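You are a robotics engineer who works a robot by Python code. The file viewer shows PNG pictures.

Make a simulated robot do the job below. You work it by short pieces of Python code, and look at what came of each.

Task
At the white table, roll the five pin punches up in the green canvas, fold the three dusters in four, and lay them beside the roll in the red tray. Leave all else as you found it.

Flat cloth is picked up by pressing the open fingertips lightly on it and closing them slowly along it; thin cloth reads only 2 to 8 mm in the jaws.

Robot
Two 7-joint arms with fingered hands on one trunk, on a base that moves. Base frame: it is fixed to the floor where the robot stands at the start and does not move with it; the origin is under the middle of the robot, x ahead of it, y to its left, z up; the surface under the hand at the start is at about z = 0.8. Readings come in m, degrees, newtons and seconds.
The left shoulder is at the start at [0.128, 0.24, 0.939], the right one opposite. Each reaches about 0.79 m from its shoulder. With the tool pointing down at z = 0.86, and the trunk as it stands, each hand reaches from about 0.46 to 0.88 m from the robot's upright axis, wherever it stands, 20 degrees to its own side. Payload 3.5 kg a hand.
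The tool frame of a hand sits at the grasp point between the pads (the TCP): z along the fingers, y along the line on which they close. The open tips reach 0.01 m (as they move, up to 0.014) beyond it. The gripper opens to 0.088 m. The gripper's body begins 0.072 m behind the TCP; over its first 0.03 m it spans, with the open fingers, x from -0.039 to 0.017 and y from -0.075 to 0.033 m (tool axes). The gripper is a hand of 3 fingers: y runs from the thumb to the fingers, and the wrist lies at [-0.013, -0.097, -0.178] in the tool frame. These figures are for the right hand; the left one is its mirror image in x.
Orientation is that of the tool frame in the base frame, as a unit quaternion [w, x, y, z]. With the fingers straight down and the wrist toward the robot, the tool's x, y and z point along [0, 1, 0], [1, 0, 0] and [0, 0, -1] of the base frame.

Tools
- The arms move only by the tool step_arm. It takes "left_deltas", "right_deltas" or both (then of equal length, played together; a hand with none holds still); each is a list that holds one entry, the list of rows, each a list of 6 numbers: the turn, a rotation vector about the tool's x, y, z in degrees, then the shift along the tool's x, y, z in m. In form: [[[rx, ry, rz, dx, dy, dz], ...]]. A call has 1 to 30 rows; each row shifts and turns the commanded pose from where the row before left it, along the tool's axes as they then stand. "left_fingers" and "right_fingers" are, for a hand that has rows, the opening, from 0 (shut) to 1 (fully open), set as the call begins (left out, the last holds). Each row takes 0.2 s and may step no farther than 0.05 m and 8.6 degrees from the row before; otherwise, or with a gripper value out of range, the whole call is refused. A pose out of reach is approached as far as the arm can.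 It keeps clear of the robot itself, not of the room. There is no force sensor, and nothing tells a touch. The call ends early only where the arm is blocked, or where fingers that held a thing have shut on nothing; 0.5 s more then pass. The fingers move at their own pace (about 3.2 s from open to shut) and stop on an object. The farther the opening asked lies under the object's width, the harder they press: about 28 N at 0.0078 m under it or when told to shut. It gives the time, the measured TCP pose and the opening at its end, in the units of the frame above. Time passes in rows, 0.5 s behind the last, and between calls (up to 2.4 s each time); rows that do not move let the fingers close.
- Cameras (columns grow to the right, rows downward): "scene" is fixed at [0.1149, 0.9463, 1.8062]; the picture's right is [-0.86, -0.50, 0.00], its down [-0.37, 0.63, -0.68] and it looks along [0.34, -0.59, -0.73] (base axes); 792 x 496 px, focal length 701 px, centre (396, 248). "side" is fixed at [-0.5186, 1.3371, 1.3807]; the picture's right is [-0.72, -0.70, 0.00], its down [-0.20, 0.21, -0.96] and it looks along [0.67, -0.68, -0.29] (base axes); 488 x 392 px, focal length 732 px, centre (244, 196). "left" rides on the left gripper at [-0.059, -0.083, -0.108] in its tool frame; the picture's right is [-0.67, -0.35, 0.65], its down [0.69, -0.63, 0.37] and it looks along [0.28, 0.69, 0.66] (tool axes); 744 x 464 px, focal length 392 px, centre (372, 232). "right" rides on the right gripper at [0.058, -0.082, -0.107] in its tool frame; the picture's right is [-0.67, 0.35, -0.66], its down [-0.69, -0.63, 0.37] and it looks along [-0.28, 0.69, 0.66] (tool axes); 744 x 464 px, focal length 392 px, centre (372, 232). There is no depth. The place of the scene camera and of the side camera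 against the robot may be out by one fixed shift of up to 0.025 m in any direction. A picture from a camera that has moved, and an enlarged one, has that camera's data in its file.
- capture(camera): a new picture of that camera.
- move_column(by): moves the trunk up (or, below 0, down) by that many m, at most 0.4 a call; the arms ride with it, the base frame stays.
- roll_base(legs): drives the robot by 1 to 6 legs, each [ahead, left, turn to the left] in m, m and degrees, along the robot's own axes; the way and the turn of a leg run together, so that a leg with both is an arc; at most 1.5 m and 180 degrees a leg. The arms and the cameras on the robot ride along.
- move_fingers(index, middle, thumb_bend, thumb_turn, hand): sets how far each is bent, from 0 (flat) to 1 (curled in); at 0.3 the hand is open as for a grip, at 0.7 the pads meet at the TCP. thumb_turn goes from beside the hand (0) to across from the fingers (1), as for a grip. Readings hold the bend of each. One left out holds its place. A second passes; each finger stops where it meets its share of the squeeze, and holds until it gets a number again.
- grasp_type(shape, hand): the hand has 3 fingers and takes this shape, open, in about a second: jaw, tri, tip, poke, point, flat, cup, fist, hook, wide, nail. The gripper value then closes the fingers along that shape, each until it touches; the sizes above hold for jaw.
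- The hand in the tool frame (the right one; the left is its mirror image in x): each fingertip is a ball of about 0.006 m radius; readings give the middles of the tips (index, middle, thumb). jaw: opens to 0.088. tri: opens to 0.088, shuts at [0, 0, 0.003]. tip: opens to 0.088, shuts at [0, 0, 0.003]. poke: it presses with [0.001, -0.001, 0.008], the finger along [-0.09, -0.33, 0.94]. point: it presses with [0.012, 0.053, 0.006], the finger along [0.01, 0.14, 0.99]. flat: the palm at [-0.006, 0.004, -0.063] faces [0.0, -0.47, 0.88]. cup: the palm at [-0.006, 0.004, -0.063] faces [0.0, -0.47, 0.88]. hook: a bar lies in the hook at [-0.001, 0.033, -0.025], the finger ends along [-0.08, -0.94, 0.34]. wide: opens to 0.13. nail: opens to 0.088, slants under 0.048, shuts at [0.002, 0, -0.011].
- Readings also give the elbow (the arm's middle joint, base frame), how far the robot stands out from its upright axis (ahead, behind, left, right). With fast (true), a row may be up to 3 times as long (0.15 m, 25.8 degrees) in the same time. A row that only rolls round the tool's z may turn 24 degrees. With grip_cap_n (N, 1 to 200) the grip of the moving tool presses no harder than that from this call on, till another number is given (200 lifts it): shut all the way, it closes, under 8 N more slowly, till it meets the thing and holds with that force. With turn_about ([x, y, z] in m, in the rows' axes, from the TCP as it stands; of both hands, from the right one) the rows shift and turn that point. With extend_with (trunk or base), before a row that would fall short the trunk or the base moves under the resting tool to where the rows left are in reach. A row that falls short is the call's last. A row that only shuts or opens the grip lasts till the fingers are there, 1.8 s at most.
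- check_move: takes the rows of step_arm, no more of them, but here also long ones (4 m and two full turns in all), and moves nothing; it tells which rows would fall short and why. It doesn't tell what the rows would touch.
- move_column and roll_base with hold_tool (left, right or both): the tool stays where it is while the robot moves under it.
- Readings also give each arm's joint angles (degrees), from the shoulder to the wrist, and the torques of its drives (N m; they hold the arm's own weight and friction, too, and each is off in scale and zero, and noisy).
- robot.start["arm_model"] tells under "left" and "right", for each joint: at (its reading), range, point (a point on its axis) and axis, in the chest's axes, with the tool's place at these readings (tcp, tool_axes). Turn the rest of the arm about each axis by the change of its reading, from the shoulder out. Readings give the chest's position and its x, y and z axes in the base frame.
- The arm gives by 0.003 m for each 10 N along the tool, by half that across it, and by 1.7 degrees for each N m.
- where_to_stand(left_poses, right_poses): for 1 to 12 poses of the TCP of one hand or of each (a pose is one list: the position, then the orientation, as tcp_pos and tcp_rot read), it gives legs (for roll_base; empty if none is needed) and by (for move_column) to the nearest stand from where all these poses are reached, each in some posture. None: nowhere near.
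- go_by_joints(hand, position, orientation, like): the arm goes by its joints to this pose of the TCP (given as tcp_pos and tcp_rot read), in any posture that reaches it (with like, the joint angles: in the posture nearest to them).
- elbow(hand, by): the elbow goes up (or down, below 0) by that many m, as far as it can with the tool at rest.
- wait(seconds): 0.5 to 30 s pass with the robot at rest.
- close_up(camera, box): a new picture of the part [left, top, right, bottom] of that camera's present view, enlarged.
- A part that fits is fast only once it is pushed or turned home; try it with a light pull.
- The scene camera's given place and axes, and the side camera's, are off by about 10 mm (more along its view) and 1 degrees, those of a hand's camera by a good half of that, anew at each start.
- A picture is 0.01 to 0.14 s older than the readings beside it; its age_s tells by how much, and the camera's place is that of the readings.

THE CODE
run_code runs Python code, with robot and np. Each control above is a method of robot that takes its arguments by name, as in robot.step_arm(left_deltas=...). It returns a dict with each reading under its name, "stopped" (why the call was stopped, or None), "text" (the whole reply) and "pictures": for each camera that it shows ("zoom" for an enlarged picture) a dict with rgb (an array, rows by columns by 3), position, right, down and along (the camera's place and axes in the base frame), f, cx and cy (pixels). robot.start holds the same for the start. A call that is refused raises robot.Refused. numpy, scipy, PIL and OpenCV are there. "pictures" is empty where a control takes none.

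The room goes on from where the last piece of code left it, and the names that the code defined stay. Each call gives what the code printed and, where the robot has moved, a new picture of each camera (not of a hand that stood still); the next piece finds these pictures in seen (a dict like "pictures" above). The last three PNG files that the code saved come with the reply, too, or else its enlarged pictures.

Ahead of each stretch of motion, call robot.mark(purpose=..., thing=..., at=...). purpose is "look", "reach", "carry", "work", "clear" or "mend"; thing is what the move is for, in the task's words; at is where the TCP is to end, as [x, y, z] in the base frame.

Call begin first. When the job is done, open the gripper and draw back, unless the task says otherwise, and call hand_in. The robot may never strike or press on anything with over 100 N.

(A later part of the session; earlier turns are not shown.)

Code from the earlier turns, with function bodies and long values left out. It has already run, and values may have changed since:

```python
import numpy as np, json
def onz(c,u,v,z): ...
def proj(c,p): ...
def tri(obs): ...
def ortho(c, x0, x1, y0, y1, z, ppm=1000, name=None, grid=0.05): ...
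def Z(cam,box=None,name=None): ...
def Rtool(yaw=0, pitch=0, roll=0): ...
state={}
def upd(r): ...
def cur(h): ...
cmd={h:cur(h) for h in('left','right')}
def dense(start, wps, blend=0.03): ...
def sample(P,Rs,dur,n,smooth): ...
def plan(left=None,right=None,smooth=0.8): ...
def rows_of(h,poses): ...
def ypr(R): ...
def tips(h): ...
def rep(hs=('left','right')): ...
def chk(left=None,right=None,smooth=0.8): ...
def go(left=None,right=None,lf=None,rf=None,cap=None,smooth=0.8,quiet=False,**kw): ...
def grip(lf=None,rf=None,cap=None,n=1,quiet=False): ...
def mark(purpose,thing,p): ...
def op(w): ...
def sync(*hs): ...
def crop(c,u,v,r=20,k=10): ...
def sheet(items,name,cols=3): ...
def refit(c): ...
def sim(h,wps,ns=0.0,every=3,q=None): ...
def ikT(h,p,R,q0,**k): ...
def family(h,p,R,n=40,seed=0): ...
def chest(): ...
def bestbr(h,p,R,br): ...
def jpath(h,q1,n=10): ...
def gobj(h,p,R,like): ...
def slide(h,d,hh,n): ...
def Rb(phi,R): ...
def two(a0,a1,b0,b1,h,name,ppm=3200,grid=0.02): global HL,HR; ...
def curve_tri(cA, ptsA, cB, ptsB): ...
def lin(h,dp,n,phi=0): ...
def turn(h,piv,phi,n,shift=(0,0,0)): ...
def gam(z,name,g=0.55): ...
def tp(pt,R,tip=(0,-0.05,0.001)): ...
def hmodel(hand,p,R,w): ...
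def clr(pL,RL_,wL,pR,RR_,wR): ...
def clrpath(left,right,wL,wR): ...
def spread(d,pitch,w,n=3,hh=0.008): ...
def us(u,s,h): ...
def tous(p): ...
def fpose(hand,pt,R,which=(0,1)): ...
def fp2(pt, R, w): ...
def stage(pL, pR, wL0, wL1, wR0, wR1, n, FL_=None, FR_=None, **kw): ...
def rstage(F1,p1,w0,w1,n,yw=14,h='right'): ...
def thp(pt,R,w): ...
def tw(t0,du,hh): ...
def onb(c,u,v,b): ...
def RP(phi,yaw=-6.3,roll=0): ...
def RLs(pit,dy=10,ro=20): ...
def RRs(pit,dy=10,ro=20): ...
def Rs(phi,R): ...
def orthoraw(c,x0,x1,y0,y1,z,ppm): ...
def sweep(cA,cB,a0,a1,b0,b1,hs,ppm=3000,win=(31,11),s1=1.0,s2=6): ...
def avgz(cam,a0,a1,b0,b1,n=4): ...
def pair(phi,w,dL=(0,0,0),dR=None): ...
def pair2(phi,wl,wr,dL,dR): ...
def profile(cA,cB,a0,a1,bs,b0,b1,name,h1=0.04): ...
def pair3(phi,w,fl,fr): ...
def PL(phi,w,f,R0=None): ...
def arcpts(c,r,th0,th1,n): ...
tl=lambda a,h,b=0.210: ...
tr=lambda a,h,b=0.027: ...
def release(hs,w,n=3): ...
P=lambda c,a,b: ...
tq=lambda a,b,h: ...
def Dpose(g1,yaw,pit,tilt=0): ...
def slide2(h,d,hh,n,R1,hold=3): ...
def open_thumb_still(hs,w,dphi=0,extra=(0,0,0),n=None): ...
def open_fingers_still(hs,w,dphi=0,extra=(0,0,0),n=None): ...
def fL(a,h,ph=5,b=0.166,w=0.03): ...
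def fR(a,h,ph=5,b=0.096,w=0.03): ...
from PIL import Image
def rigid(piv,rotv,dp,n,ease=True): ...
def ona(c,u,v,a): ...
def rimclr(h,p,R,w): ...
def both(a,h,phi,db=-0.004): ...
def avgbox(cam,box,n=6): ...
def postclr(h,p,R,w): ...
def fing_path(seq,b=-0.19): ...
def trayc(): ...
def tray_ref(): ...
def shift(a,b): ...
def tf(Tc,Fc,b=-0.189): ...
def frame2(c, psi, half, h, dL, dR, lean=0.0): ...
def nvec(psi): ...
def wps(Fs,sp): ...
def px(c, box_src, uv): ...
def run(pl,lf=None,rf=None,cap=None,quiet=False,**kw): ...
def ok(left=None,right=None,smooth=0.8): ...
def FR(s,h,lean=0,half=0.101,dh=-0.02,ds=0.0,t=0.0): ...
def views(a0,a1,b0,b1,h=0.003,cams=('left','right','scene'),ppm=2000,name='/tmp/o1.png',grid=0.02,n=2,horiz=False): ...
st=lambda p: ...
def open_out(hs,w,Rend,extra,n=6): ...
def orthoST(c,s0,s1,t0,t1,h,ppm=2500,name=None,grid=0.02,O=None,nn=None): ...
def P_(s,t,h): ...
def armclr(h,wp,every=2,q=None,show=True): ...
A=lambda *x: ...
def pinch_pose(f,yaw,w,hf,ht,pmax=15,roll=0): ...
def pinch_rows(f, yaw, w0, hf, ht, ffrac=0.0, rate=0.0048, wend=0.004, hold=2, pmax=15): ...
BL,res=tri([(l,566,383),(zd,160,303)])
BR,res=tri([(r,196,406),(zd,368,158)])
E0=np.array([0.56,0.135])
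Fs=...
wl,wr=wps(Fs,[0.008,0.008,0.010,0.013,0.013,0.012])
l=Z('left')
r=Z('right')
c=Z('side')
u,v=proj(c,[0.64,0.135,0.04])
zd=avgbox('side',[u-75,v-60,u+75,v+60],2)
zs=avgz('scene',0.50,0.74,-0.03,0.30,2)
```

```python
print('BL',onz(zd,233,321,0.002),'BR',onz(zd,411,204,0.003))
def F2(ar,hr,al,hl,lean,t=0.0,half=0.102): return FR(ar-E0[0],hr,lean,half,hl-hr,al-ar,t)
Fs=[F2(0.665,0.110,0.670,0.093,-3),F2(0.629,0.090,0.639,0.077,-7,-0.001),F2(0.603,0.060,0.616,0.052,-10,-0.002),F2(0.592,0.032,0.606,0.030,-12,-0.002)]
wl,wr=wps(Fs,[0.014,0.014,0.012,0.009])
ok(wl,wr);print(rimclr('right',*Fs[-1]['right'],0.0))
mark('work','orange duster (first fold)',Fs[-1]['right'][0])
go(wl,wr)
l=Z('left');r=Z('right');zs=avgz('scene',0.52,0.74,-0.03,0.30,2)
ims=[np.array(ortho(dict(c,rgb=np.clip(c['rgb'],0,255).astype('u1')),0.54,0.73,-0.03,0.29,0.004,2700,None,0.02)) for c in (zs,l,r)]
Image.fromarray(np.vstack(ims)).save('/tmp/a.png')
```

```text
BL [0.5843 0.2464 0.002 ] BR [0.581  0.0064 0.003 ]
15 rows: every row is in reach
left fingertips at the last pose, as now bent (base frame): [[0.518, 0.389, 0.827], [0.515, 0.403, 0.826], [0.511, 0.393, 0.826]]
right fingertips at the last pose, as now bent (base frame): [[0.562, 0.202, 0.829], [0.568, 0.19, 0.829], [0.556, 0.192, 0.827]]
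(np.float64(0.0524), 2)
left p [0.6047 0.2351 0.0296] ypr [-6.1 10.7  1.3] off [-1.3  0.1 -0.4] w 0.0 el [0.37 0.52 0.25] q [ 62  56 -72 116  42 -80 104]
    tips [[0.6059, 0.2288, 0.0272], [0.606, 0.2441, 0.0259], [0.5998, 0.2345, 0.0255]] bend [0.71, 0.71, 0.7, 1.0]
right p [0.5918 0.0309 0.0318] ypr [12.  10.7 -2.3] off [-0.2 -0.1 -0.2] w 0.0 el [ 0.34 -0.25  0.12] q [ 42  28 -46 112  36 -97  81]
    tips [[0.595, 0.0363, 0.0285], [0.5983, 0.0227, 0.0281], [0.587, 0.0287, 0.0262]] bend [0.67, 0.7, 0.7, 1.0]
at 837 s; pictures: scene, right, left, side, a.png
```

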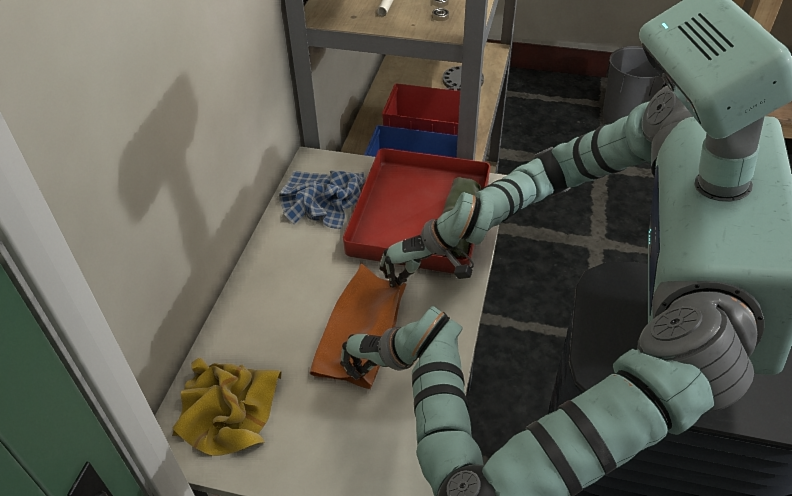

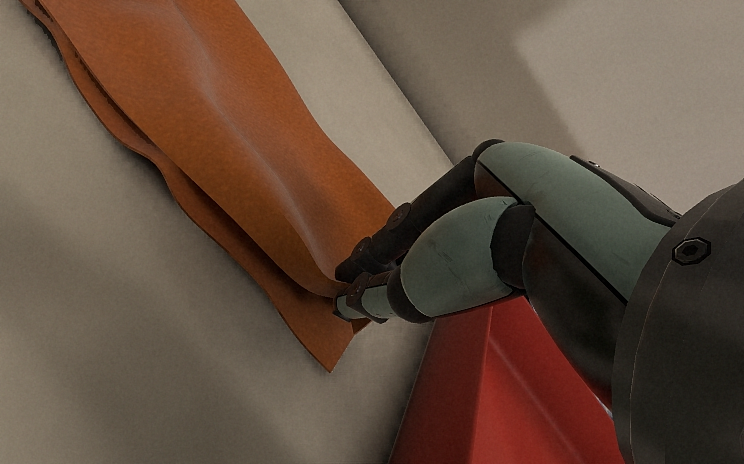

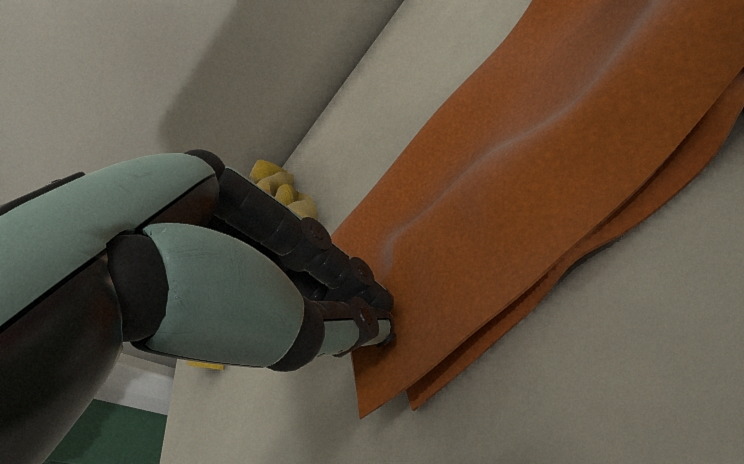

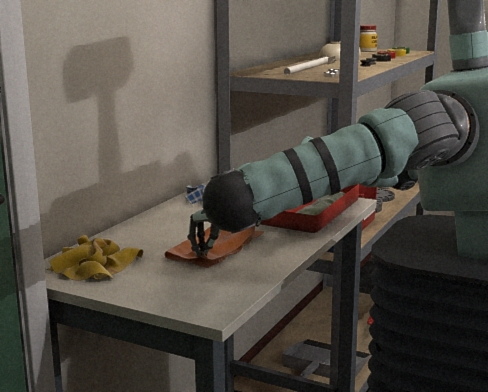

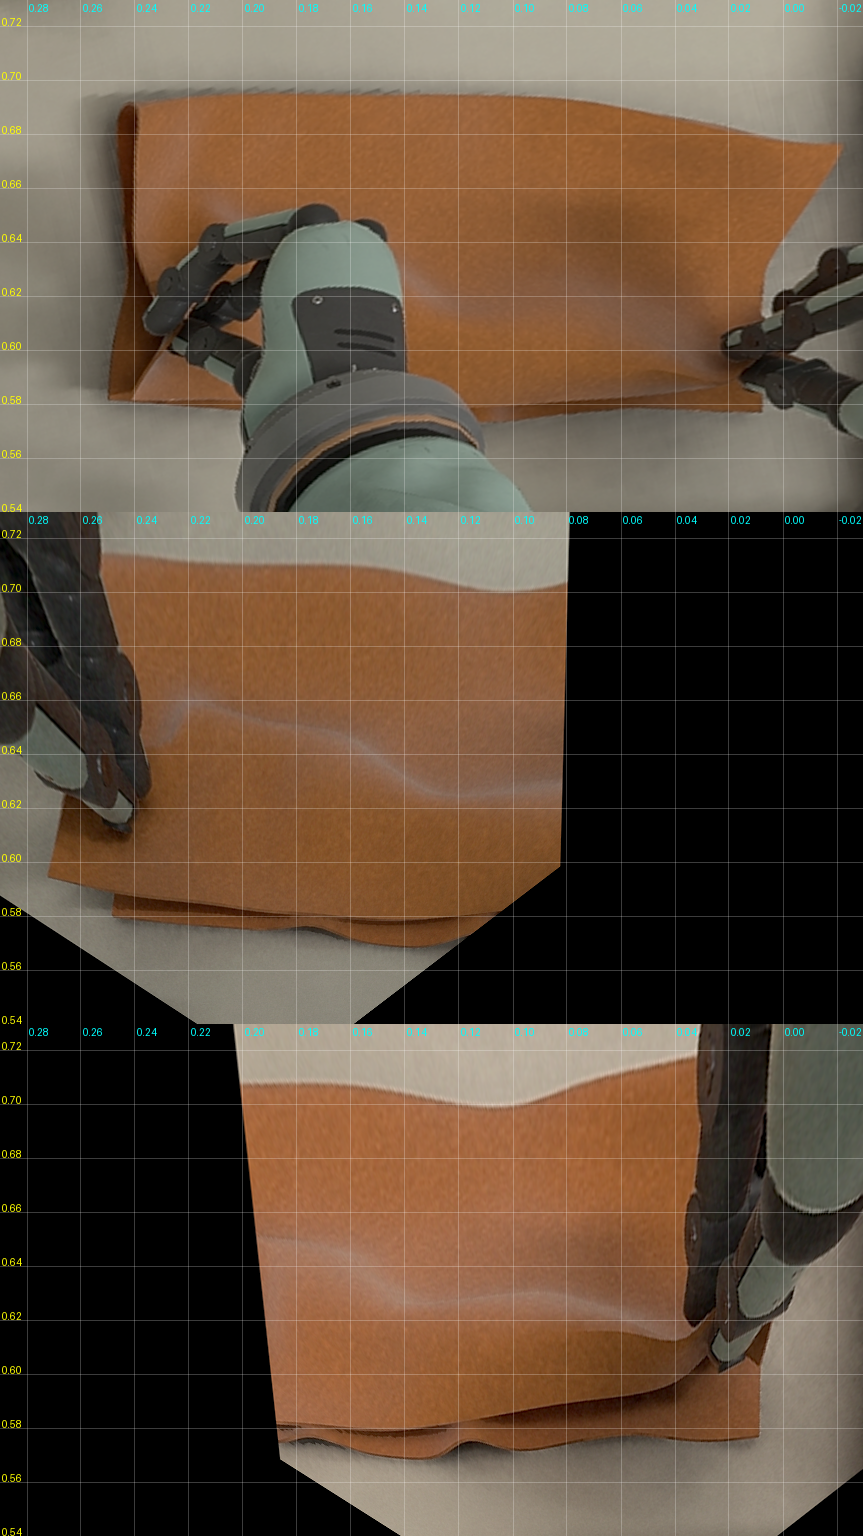

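```python
Fs=[F2(0.5925,0.0145,0.606,0.0145,-9,-0.003)]
wl,wr=wps(Fs,0.005)
mark('work','orange duster (first fold)',Fs[-1]['right'][0])
go(wl,wr,quiet=True)
F0=FR(0,0,3)
mark('clear','orange duster',Fs[-1]['right'][0]+A(-0.018,0,0.005))
open_out(['left','right'],0.030,{h:F0[h][1] for h in F0},(0,0,0.004))
pl_,Rl_=cmd['left'];pr_,Rr_=cmd['right']
wl=[(pl_+A(0,0,0.025),Rl_,0.012),(A(0.60,0.28,0.075),Rtool(-8,0,0),0.02),(A(0.61,0.33,0.09),Rtool(-10,0,0),0.02)]
wr=[(pr_+A(0,0,0.025),Rtool(18,0,0),0.012),(A(0.615,0.08,0.07),Rtool(55,0,0),0.02),(A(0.641,0.127,0.045),Rtool(90,0,0),0.015)]
ok(wl,wr);print(clrpath(wl,wr,0.03,0.078),min(rimclr('right',p,R,0.078) for p,R in plan(wl,wr)['right']))
mark('reach','orange duster (middle of the strip)',wr[-1][0])
go(wl,wr,rf=op(0.078))
print(state['right_fingertips'])
l=Z('left');r=Z('right');zs=avgz('scene',0.52,0.74,-0.03,0.30,2)
ims=[np.array(ortho(dict(c,rgb=np.clip(c['rgb'],0,255).astype('u1')),0.54,0.73,-0.03,0.29,0.004,2700,None,0.02)) for c in (zs,l,r)]
Image.fromarray(np.vstack(ims)).save('/tmp/a.png')
```

```text
left p [0.588  0.236  0.0203] ypr [-6.1 -3.8 -0.5] off [-0.8  0.1  0.1] w 0.0285 el [0.38 0.51 0.27] q [ 66  56 -72 112  62 -79  96]
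    tips [[0.6084, 0.2295, 0.016], [0.6097, 0.2429, 0.0155], [0.5669, 0.2389, 0.0188]] bend [0.56, 0.56, 0.57, 1.0]
right p [0.5754 0.0265 0.0201] ypr [11.8 -3.9  0.6] off [-0.1  0.3 -0.1] w 0.0308 el [ 0.35 -0.24  0.12] q [  45   27  -42  108   56 -107   82]
    tips [[0.5942, 0.0345, 0.0154], [0.5978, 0.0209, 0.0146], [0.5539, 0.0219, 0.0195]] bend [0.57, 0.56, 0.55, 1.0]
14 rows: every row is in reach
left fingertips at the last pose, as now bent (base frame): [[0.515, 0.484, 0.887], [0.513, 0.498, 0.887], [0.471, 0.485, 0.887]]
right fingertips at the last pose, as now bent (base frame): [[0.57, 0.319, 0.842], [0.584, 0.324, 0.841], [0.586, 0.28, 0.843]]
(np.float64(0.08), 12, 12) (np.float64(0.0412), 1)
left p [0.6097 0.3295 0.0903] ypr [-10.2  -0.4  -0.1] off [-0.3 -0.5  0.3] w 0.0285 el [0.33 0.57 0.33] q [ 68  75 -67 115  71 -65  75]
    tips [[0.6298, 0.3215, 0.0873], [0.6321, 0.3348, 0.0868], [0.589, 0.3338, 0.0876]] bend [0.56, 0.56, 0.57, 1.0]
right p [0.6413 0.1278 0.0452] ypr [89.9  0.2 -0. ] off [0.3 0.8 0.2] w 0.0775 el [ 0.43 -0.15  0.2 ] q [ 68  16 -40  61 101 -87 -24]
    tips [[0.6369, 0.1728, 0.0425], [0.6509, 0.1726, 0.0421], [0.6407, 0.0821, 0.0431]] bend [0.35, 0.35, 0.35, 0.98]
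[[0.0045, 0.0449, 0.0029], [-0.0095, 0.0448, 0.0033], [0.0006, -0.0458, 0.0019]]
at 844 s; pictures: scene, right, left, side, a.png
```

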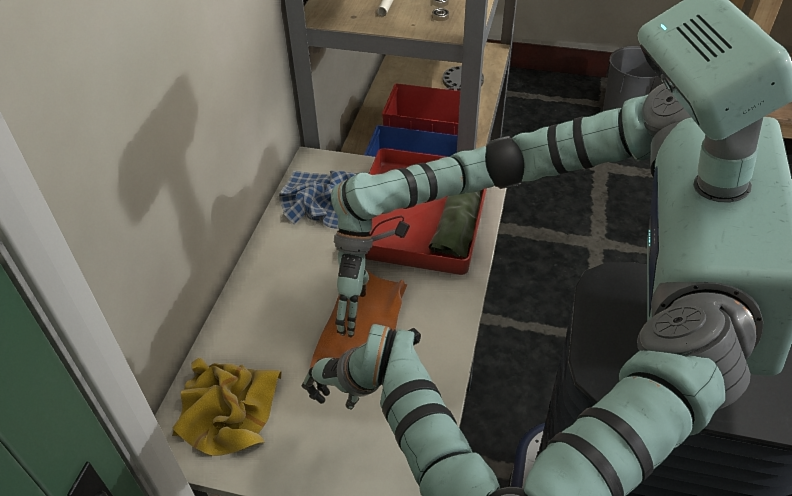

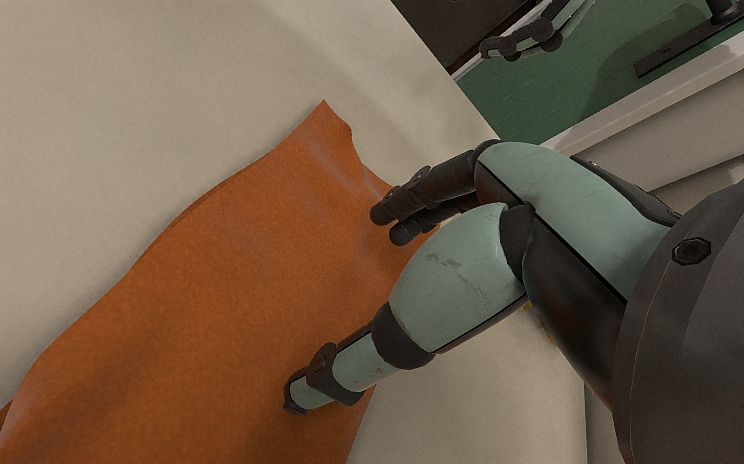

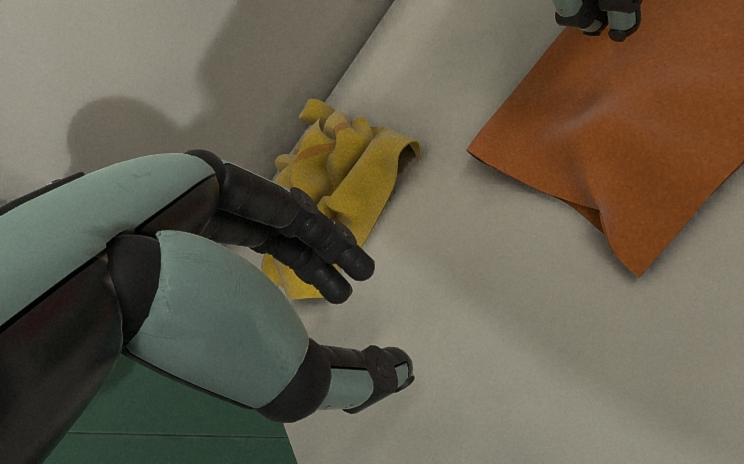

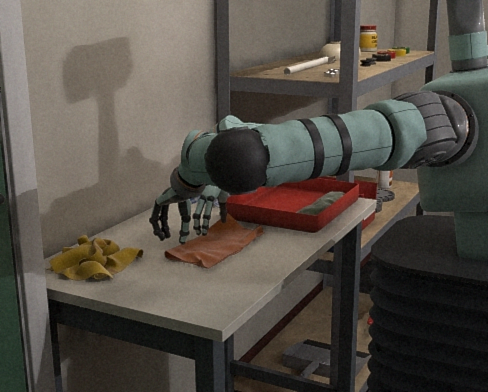

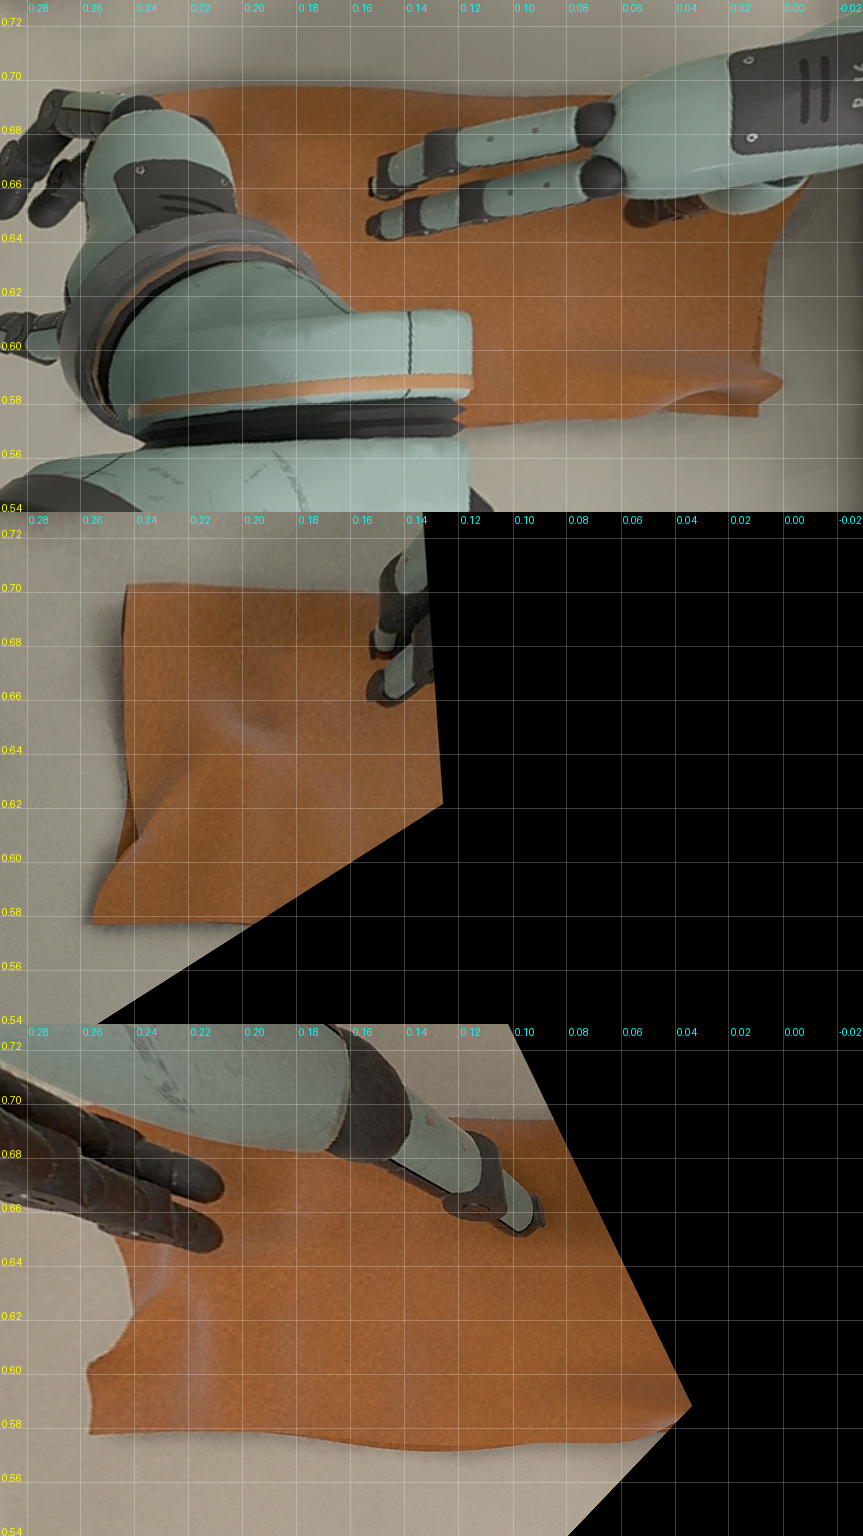

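```python
sync('right');R0=Rtool(90,0.6,0);p0=A(0.640,0.127,0.0097)
mark('reach','orange duster (middle of the strip)',p0)
go(right=[(p0+A(0,0,0.008),R0,0.009),(p0,R0,0.004)])
mark('work','orange duster (second fold)',p0)
rows=[(p0+A(0,0,0.0006*min(1,i/5)),Rtool(90,0.6-1.0*min(1,i/10),0)) for i in range(18)]
run({'right':rows},rf=0,cap=7)
c=Z('side');u,v=proj(c,[0.635,0.127,0.02]);zd=avgbox('side',[u-62,v-50,u+62,v+50],2);gam(zd,'/tmp/b.png',0.75)
r=Z('right',None,'/tmp/a.png')
```

```text
right p [0.6403 0.127  0.0098] ypr [89.9  0.6  0.3] off [0.3 0.  0.1] w 0.0775 el [ 0.42 -0.14  0.19] q [ 66  14 -40  57  99 -83 -29]
    tips [[0.6358, 0.172, 0.0074], [0.6498, 0.1718, 0.0069], [0.6396, 0.0812, 0.0074]] bend [0.35, 0.35, 0.35, 0.98]
right p [0.64   0.127  0.0108] ypr [89.9 -0.6  0.1] off [ 0.  -0.   0.5] w 0.0 el [ 0.42 -0.14  0.19] q [ 66  14 -40  57  98 -84 -28]
    tips [[0.6356, 0.1289, 0.0078], [0.6497, 0.1308, 0.0079], [0.6413, 0.1163, 0.0083]] bend [0.71, 0.71, 0.7, 1.0]
at 853 s; pictures: scene, right, side, b.png, a.png
```

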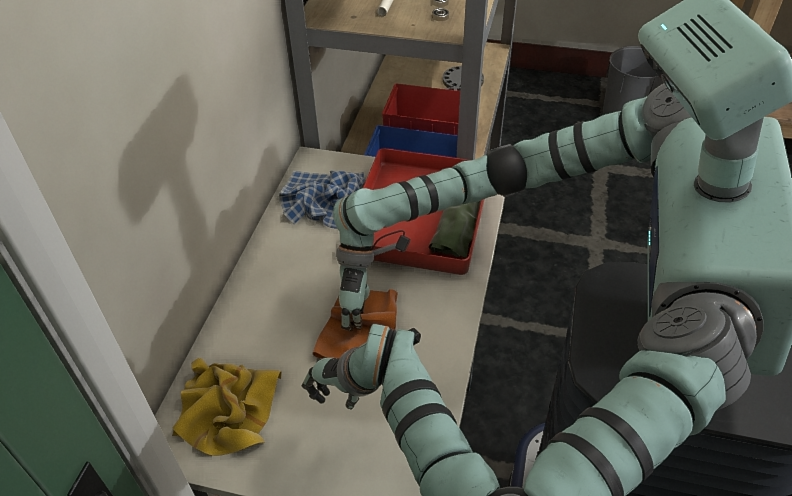

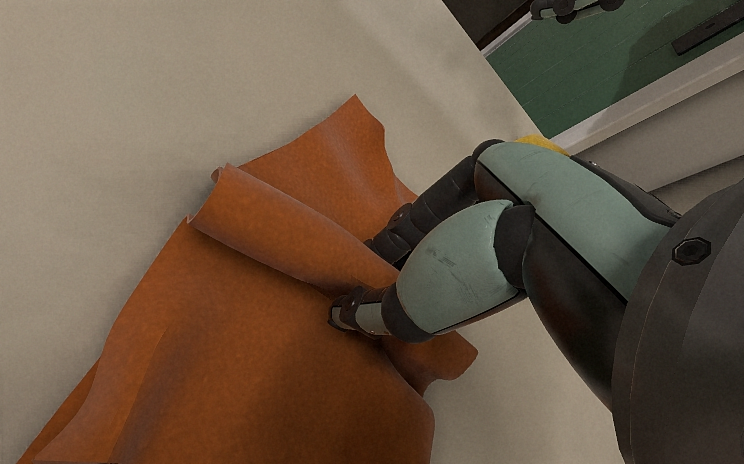

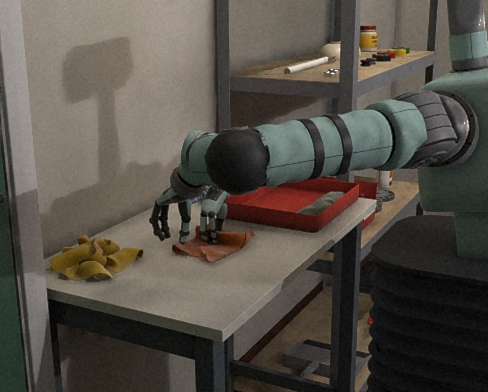

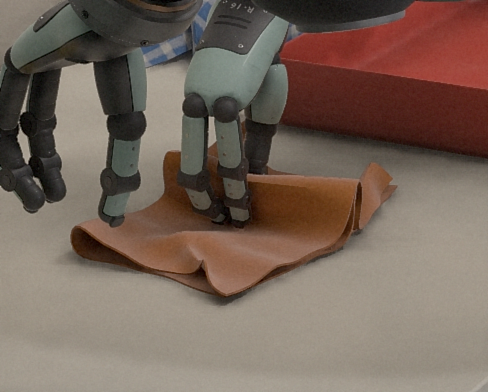

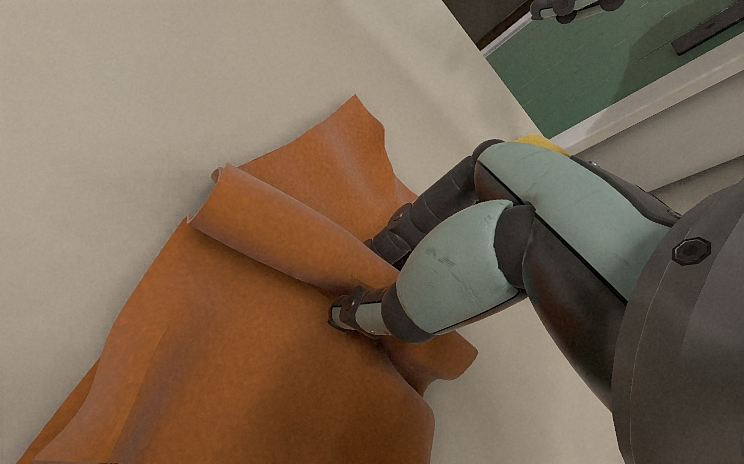

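```python
r=avgbox('right',[130,120,330,280],3);gam(r,'/tmp/b.png',0.7)
l=Z('left');rr=Z('right');zs=avgz('scene',0.52,0.74,-0.03,0.30,2)
ims=[np.array(ortho(dict(c,rgb=np.clip(c['rgb'],0,255).astype('u1')),0.54,0.73,-0.03,0.29,0.004,2700,None,0.02)) for c in (zs,l)]
Image.fromarray(np.vstack(ims)).save('/tmp/a.png')
c=Z('side');u,v=proj(c,[0.60,0.127,0.02]);zd=avgbox('side',[u-41,v-33,u+41,v+33],5);gam(zd,'/tmp/c.png',0.7)
```

```text
at 853 s; pictures: b.png, a.png, c.png
```

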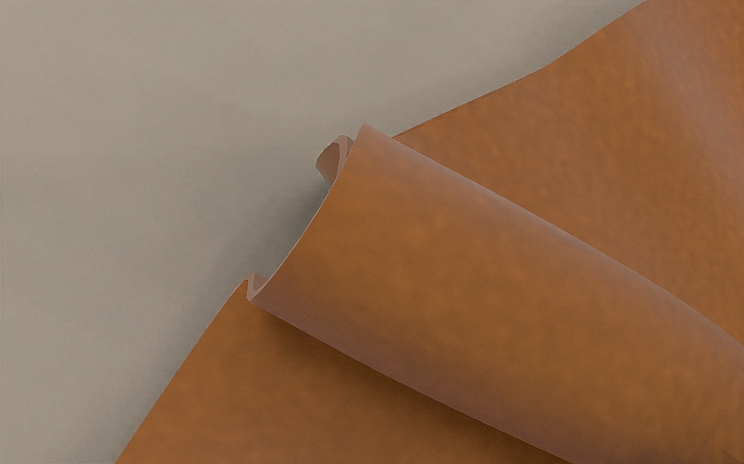

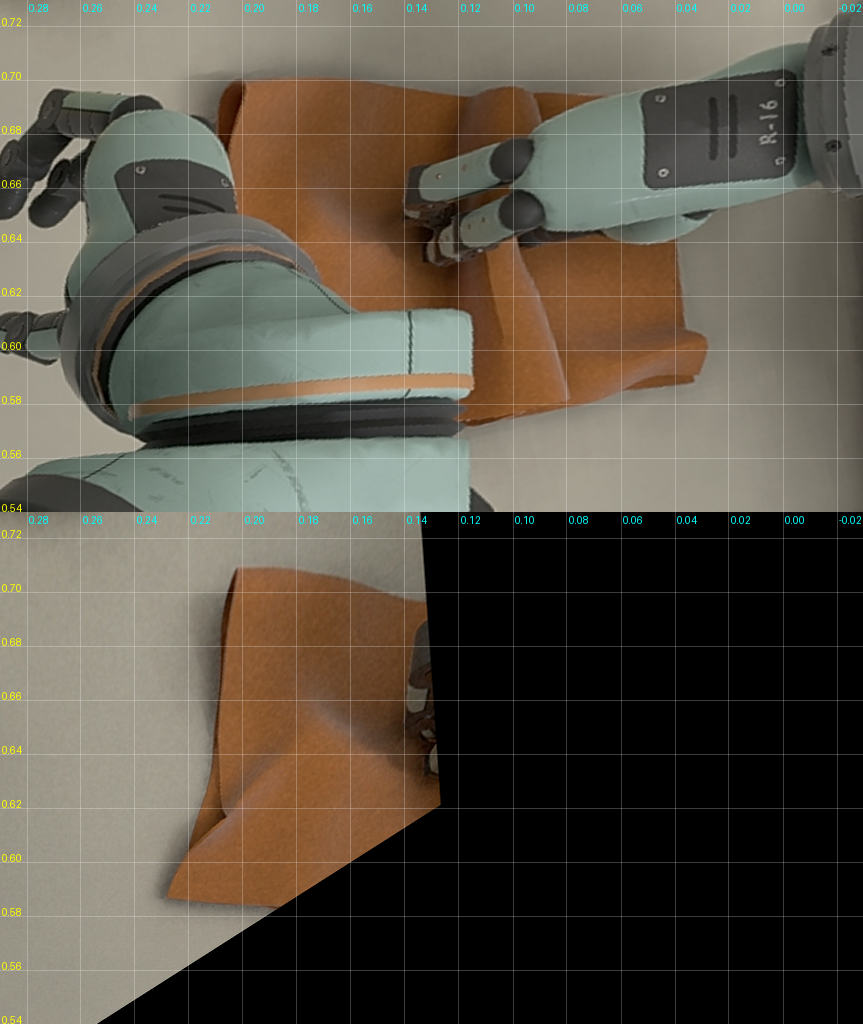

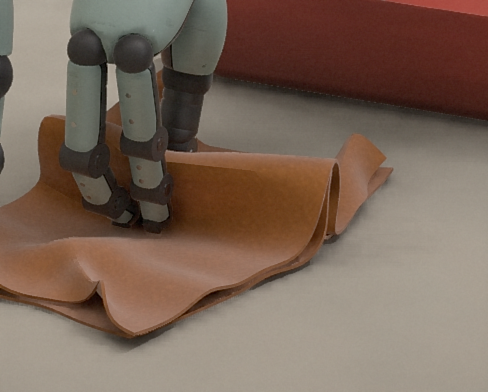

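```python
sync('right')
wr=[(A(0.640,0.127,0.05),Rtool(90,0,0),0.008),(A(0.640,0.120,0.10),Rtool(85,0,0),0.012),(A(0.645,0.09,0.145),Rtool(55,0,0),0.014)]
ok(None,wr);print(clrpath(None,wr,0.03,0))
mark('work','orange duster (second fold)',wr[-1][0])
go(right=wr)
c=Z('side');u,v=proj(c,[0.645,0.09,0.11]);zd=avgbox('side',[u-62,v-50,u+62,v+50],2);gam(zd,'/tmp/b.png',0.75)
c=Z('scene');u,v=proj(c,[0.645,0.09,0.11]);zs=avgbox('scene',[u-96,v-60,u+96,v+60],2);gam(zs,'/tmp/a.png',0.75)
l=Z('left',None,'/tmp/c.png')
```

```text
15 rows: every row is in reach
right fingertips at the last pose, as now bent (base frame): [[0.591, 0.269, 0.941], [0.605, 0.265, 0.941], [0.592, 0.255, 0.941]]
(np.float64(0.14), 5, 6)
right p [0.6451 0.0895 0.1442] ypr [54.9  0.1  0.2] off [ 0.1 -0.5 -0.8] w 0.0 el [ 0.43 -0.22  0.23] q [ 70  30 -42  88  88 -87  30]
    tips [[0.6426, 0.0936, 0.1412], [0.6553, 0.0866, 0.1409], [0.6397, 0.0786, 0.1412]] bend [0.71, 0.71, 0.7, 1.0]
at 857 s; pictures: scene, right, side, b.png, a.png, c.png
```

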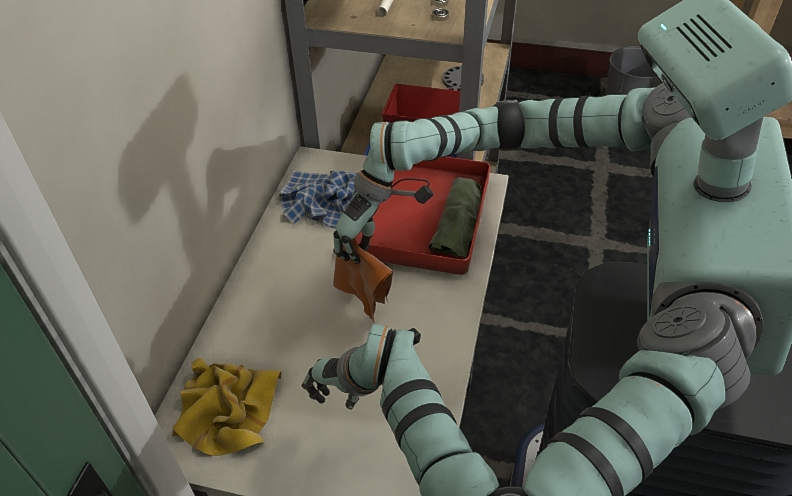

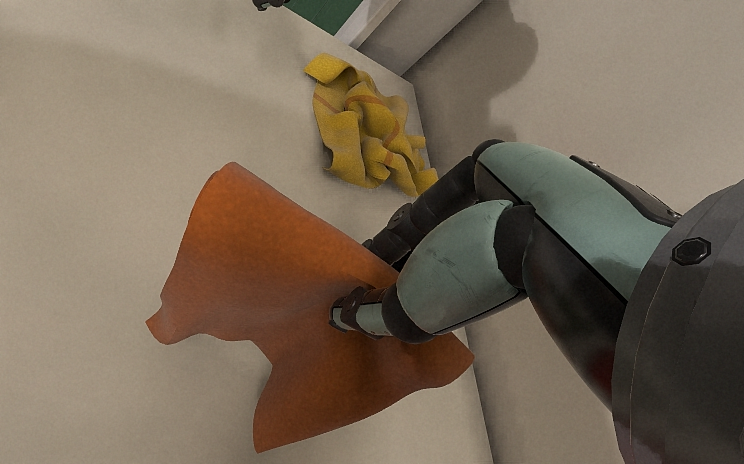

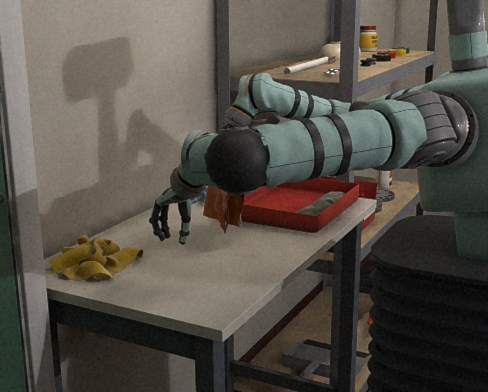

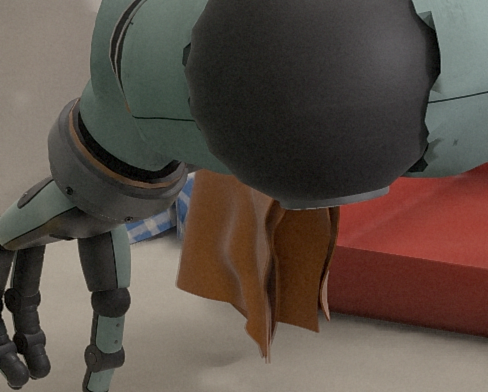

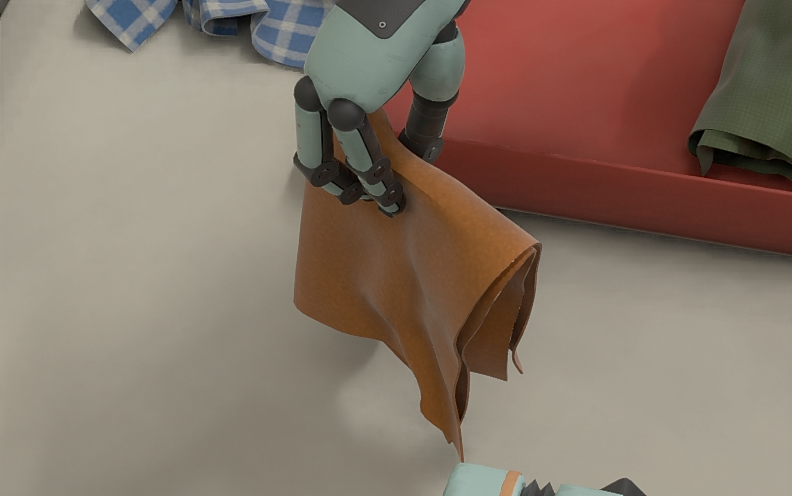

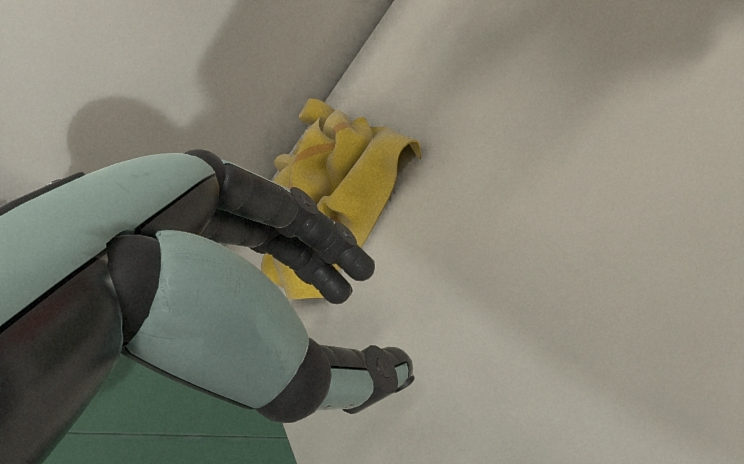

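```python
sync('right')
wr=[(A(0.665,0.0,0.16),Rtool(25,10,0),0.022),(A(0.685,-0.14,0.16),Rtool(3,22,0),0.025),(A(0.69,-0.252,0.15),Rtool(0,28,0),0.02),(A(0.692,-0.255,0.105),Rtool(0,28,0),0.01)]
rest=[(A(0.68,-0.255,0.086),Rtool(0,28,0),0.008),(A(0.64,-0.256,0.075),Rtool(0,30,0),0.008),(A(0.595,-0.257,0.05),Rtool(0,30,0),0.008),(A(0.615,-0.258,0.022),Rtool(0,24,0),0.008)]
q,o=armclr('right',wr+rest,3);print(o.min(0),o.max(0));ok(None,wr+rest)
print([rimclr('right',p,R,0.0) for p,R,_ in rest])
```

```text
0 [0.65 0.08 0.15] err 0.000 m 54 post 0.111 hand 0.304 [ 70  31 -41  88  86 -87  31] el [ 0.43 -0.22  0.23] wr [ 0.6  -0.    0.32]
3 [0.66 0.03 0.16] err 0.000 m 44 post 0.087 hand 0.259 [ 64  38 -39 100  73 -86  50] el [ 0.41 -0.27  0.22] wr [ 0.57 -0.05  0.32]
6 [ 0.67 -0.04  0.16] err 0.000 m 37 post 0.085 hand 0.213 [ 57  45 -35 107  62 -86  63] el [ 0.38 -0.31  0.21] wr [ 0.55 -0.09  0.31]
9 [ 0.68 -0.11  0.16] err 0.000 m 33 post 0.082 hand 0.163 [ 49  51 -30 111  52 -82  69] el [ 0.35 -0.34  0.2 ] wr [ 0.53 -0.14  0.29]
12 [ 0.69 -0.18  0.16] err 0.000 m 33 post 0.067 hand 0.111 [ 42  57 -25 111  46 -73  68] el [ 0.31 -0.37  0.21] wr [ 0.53 -0.2   0.28]
15 [ 0.69 -0.24  0.15] err 0.000 m 36 post 0.039 hand 0.057 [ 35  63 -21 108  43 -61  64] el [ 0.28 -0.4   0.21] wr [ 0.52 -0.25  0.27]
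18 [ 0.69 -0.25  0.13] err 0.000 m 38 post 0.030 hand 0.042 [ 31  62 -20 106  38 -55  62] el [ 0.27 -0.4   0.2 ] wr [ 0.52 -0.27  0.24]
21 [ 0.69 -0.25  0.1 ] err 0.000 m 40 post 0.031 hand 0.040 [ 29  60 -21 104  34 -52  62] el [ 0.26 -0.39  0.19] wr [ 0.52 -0.27  0.21]
24 [ 0.67 -0.26  0.08] err 0.000 m 38 post 0.038 hand 0.040 [ 25  59 -20 106  30 -50  63] el [ 0.25 -0.4   0.18] wr [ 0.5  -0.27  0.19]
27 [ 0.65 -0.26  0.08] err 0.000 m 33 post 0.048 hand 0.044 [ 19  59 -17 111  26 -50  65] el [ 0.22 -0.4   0.17] wr [ 0.48 -0.27  0.18]
30 [ 0.63 -0.26  0.07] err 0.000 m 30 post 0.058 hand 0.051 [ 14  59 -15 114  22 -49  66] el [ 0.2  -0.4   0.17] wr [ 0.46 -0.27  0.17]
33 [ 0.61 -0.26  0.06] err 0.000 m 27 post 0.070 hand 0.050 [  9  58 -14 117  19 -48  67] el [ 0.18 -0.4   0.16] wr [ 0.43 -0.27  0.16]
36 [ 0.6  -0.26  0.04] err 0.000 m 28 post 0.072 hand 0.050 [  8  58 -14 116  19 -47  67] el [ 0.18 -0.4   0.16] wr [ 0.43 -0.27  0.15]
39 [ 0.61 -0.26  0.02] err 0.000 m 33 post 0.059 hand 0.049 [ 13  58 -19 111  24 -48  65] el [ 0.2  -0.4   0.16] wr [ 0.45 -0.27  0.15]
40 [ 0.62 -0.26  0.02] err 0.000 m 33 post 0.058 hand 0.049 [ 13  58 -19 111  24 -48  65] el [ 0.2  -0.4   0.16] wr [ 0.45 -0.27  0.15]
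[ 0.     26.4066  0.0298  0.04  ] [ 0.     53.5809  0.1107  0.304 ]
41 rows: every row is in reach
right fingertips at the last pose, as now bent (base frame): [[0.666, -0.072, 0.821], [0.671, -0.085, 0.82], [0.656, -0.081, 0.815]]
[(np.float64(0.0356), 4), (np.float64(0.0604), 4), (np.float64(0.0337), 12), (np.float64(0.0238), 12)]
at 857 s; pictures: scene, side
```

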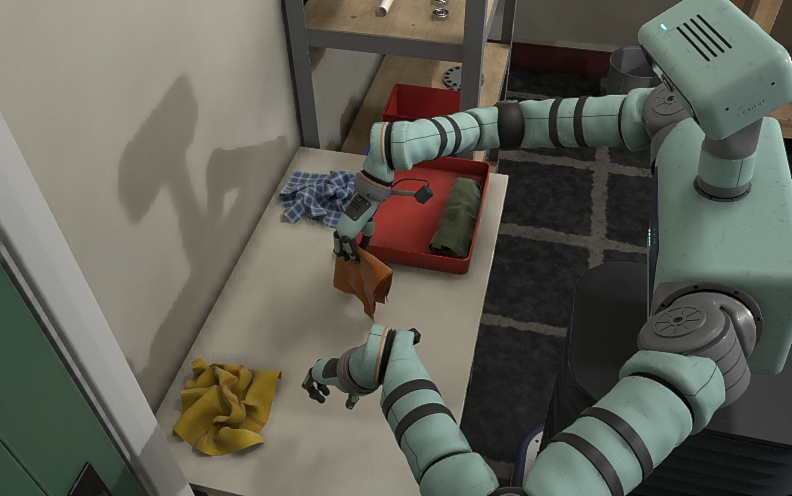

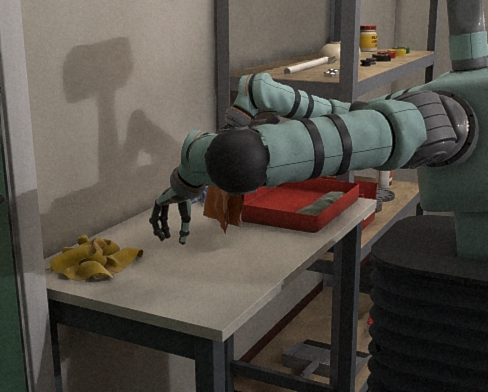

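```python
wr=[(A(0.665,0.0,0.16),Rtool(25,10,0),0.022),(A(0.68,-0.14,0.16),Rtool(3,22,0),0.025),(A(0.684,-0.238,0.15),Rtool(0,28,0),0.02),(A(0.686,-0.243,0.112),Rtool(0,28,0),0.01)]
mark('carry','orange duster into the red tray',wr[-1][0])
go(right=wr)
c=Z('side');u,v=proj(c,[0.66,-0.24,0.08]);zd=avgbox('side',[u-50,v-40,u+50,v+40],2);gam(zd,'/tmp/b.png',0.75)
c=Z('scene');u,v=proj(c,[0.66,-0.24,0.08]);zs=avgbox('scene',[u-88,v-55,u+88,v+55],2);gam(zs,'/tmp/a.png',0.75)
```

```text
right p [ 0.6866 -0.2434  0.1135] ypr [ 0.1 27.9 -0.1] off [ 0.6 -0.4  1.5] w 0.0 el [ 0.26 -0.39  0.19] q [ 29  58 -19 107  36 -56  62]
    tips [[0.6897, -0.239, 0.1117], [0.6913, -0.2534, 0.1122], [0.6774, -0.2454, 0.1052]] bend [0.71, 0.71, 0.7, 1.0]
at 863 s; pictures: scene, right, side, b.png, a.png
```

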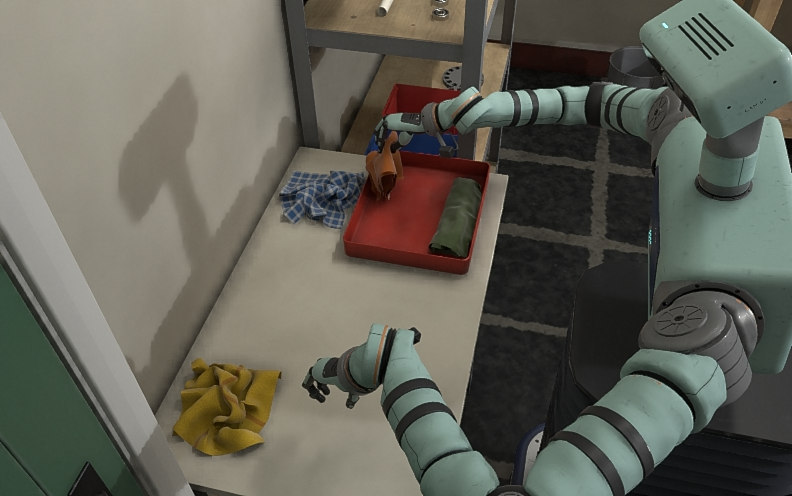

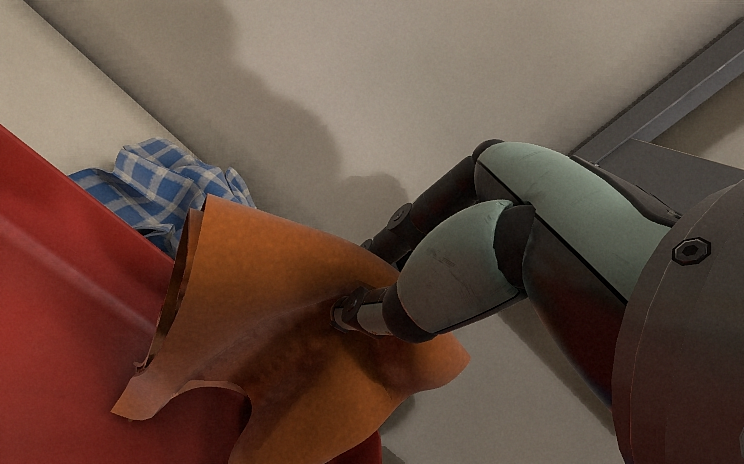

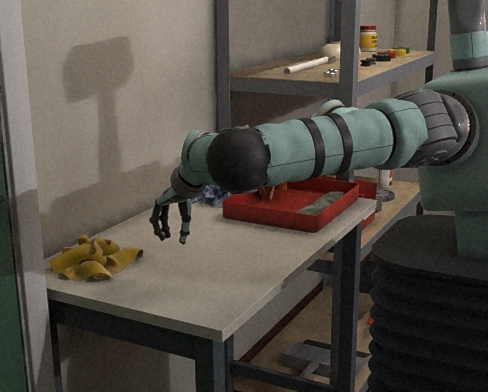

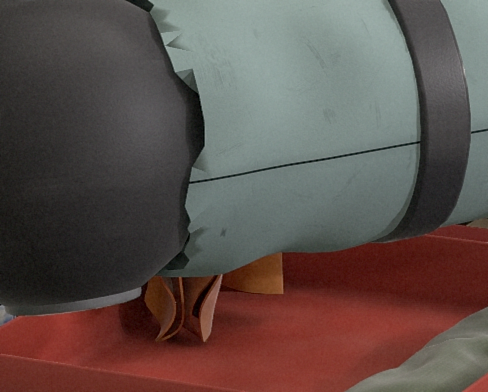

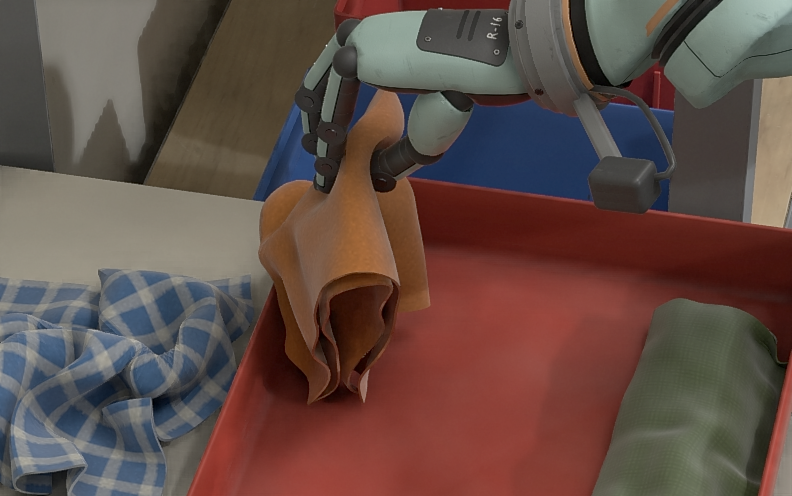

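```python
r=Z('right')
for nm,o in (('front open',[(zs,308,404),(zd,158,340)]),('rear open',[(zs,364,403),(zd,204,341),(r,110,411)]),('rear fold',[(zs,430,305),(zd,283,294)]),('ridge open',[(zs,370,275),(r,205,197)]),('ridge fold',[(zs,385,92),(r,468,355)])):
    p,res=tri(o);print(nm,np.round(p,3),res)
```

```text
front open [ 0.694 -0.206  0.005] [0.0009 0.0009]
rear open [ 0.667 -0.209  0.008] [0.0005 0.0003 0.0003]
rear fold [ 0.651 -0.273  0.019] [0.0003 0.0003]
ridge open [ 0.655 -0.178  0.115] [0.0008 0.0008]
ridge fold [ 0.676 -0.291  0.129] [0.0007 0.0007]
at 863 s; pictures: none, as the robot has not moved
```

```python
sync('right')
wr=[(A(0.668,-0.247,0.102),Rtool(0,29,0),0.007),(A(0.642,-0.252,0.094),Rtool(0,31,0),0.008),(A(0.608,-0.257,0.079),Rtool(0,33,0),0.008),(A(0.580,-0.260,0.057),Rtool(0,33,0),0.007)]
print([rimclr('right',p,R,0.0) for p,R,_ in wr])
mark('carry','orange duster into the red tray',wr[-1][0])
go(right=wr)
c=Z('scene');u,v=proj(c,[0.63,-0.24,0.04]);zs=avgbox('scene',[u-80,v-50,u+80,v+50],2);gam(zs,'/tmp/a.png',0.75)
```

```text
[(np.float64(0.0556), 4), (np.float64(0.0684), 4), (np.float64(0.0563), 12), (np.float64(0.0366), 12)]
right p [ 0.5802 -0.2609  0.0563] ypr [ 0.2 33.2  0. ] off [ 0.2 -0.9 -0.7] w 0.0 el [ 0.14 -0.4   0.15] q [  0  55  -8 121  13 -44  66]
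    tips [[0.5835, -0.2565, 0.0548], [0.585, -0.2709, 0.0555], [0.5718, -0.2629, 0.0472]] bend [0.71, 0.71, 0.7, 1.0]
at 867 s; pictures: scene, right, side, a.png
```

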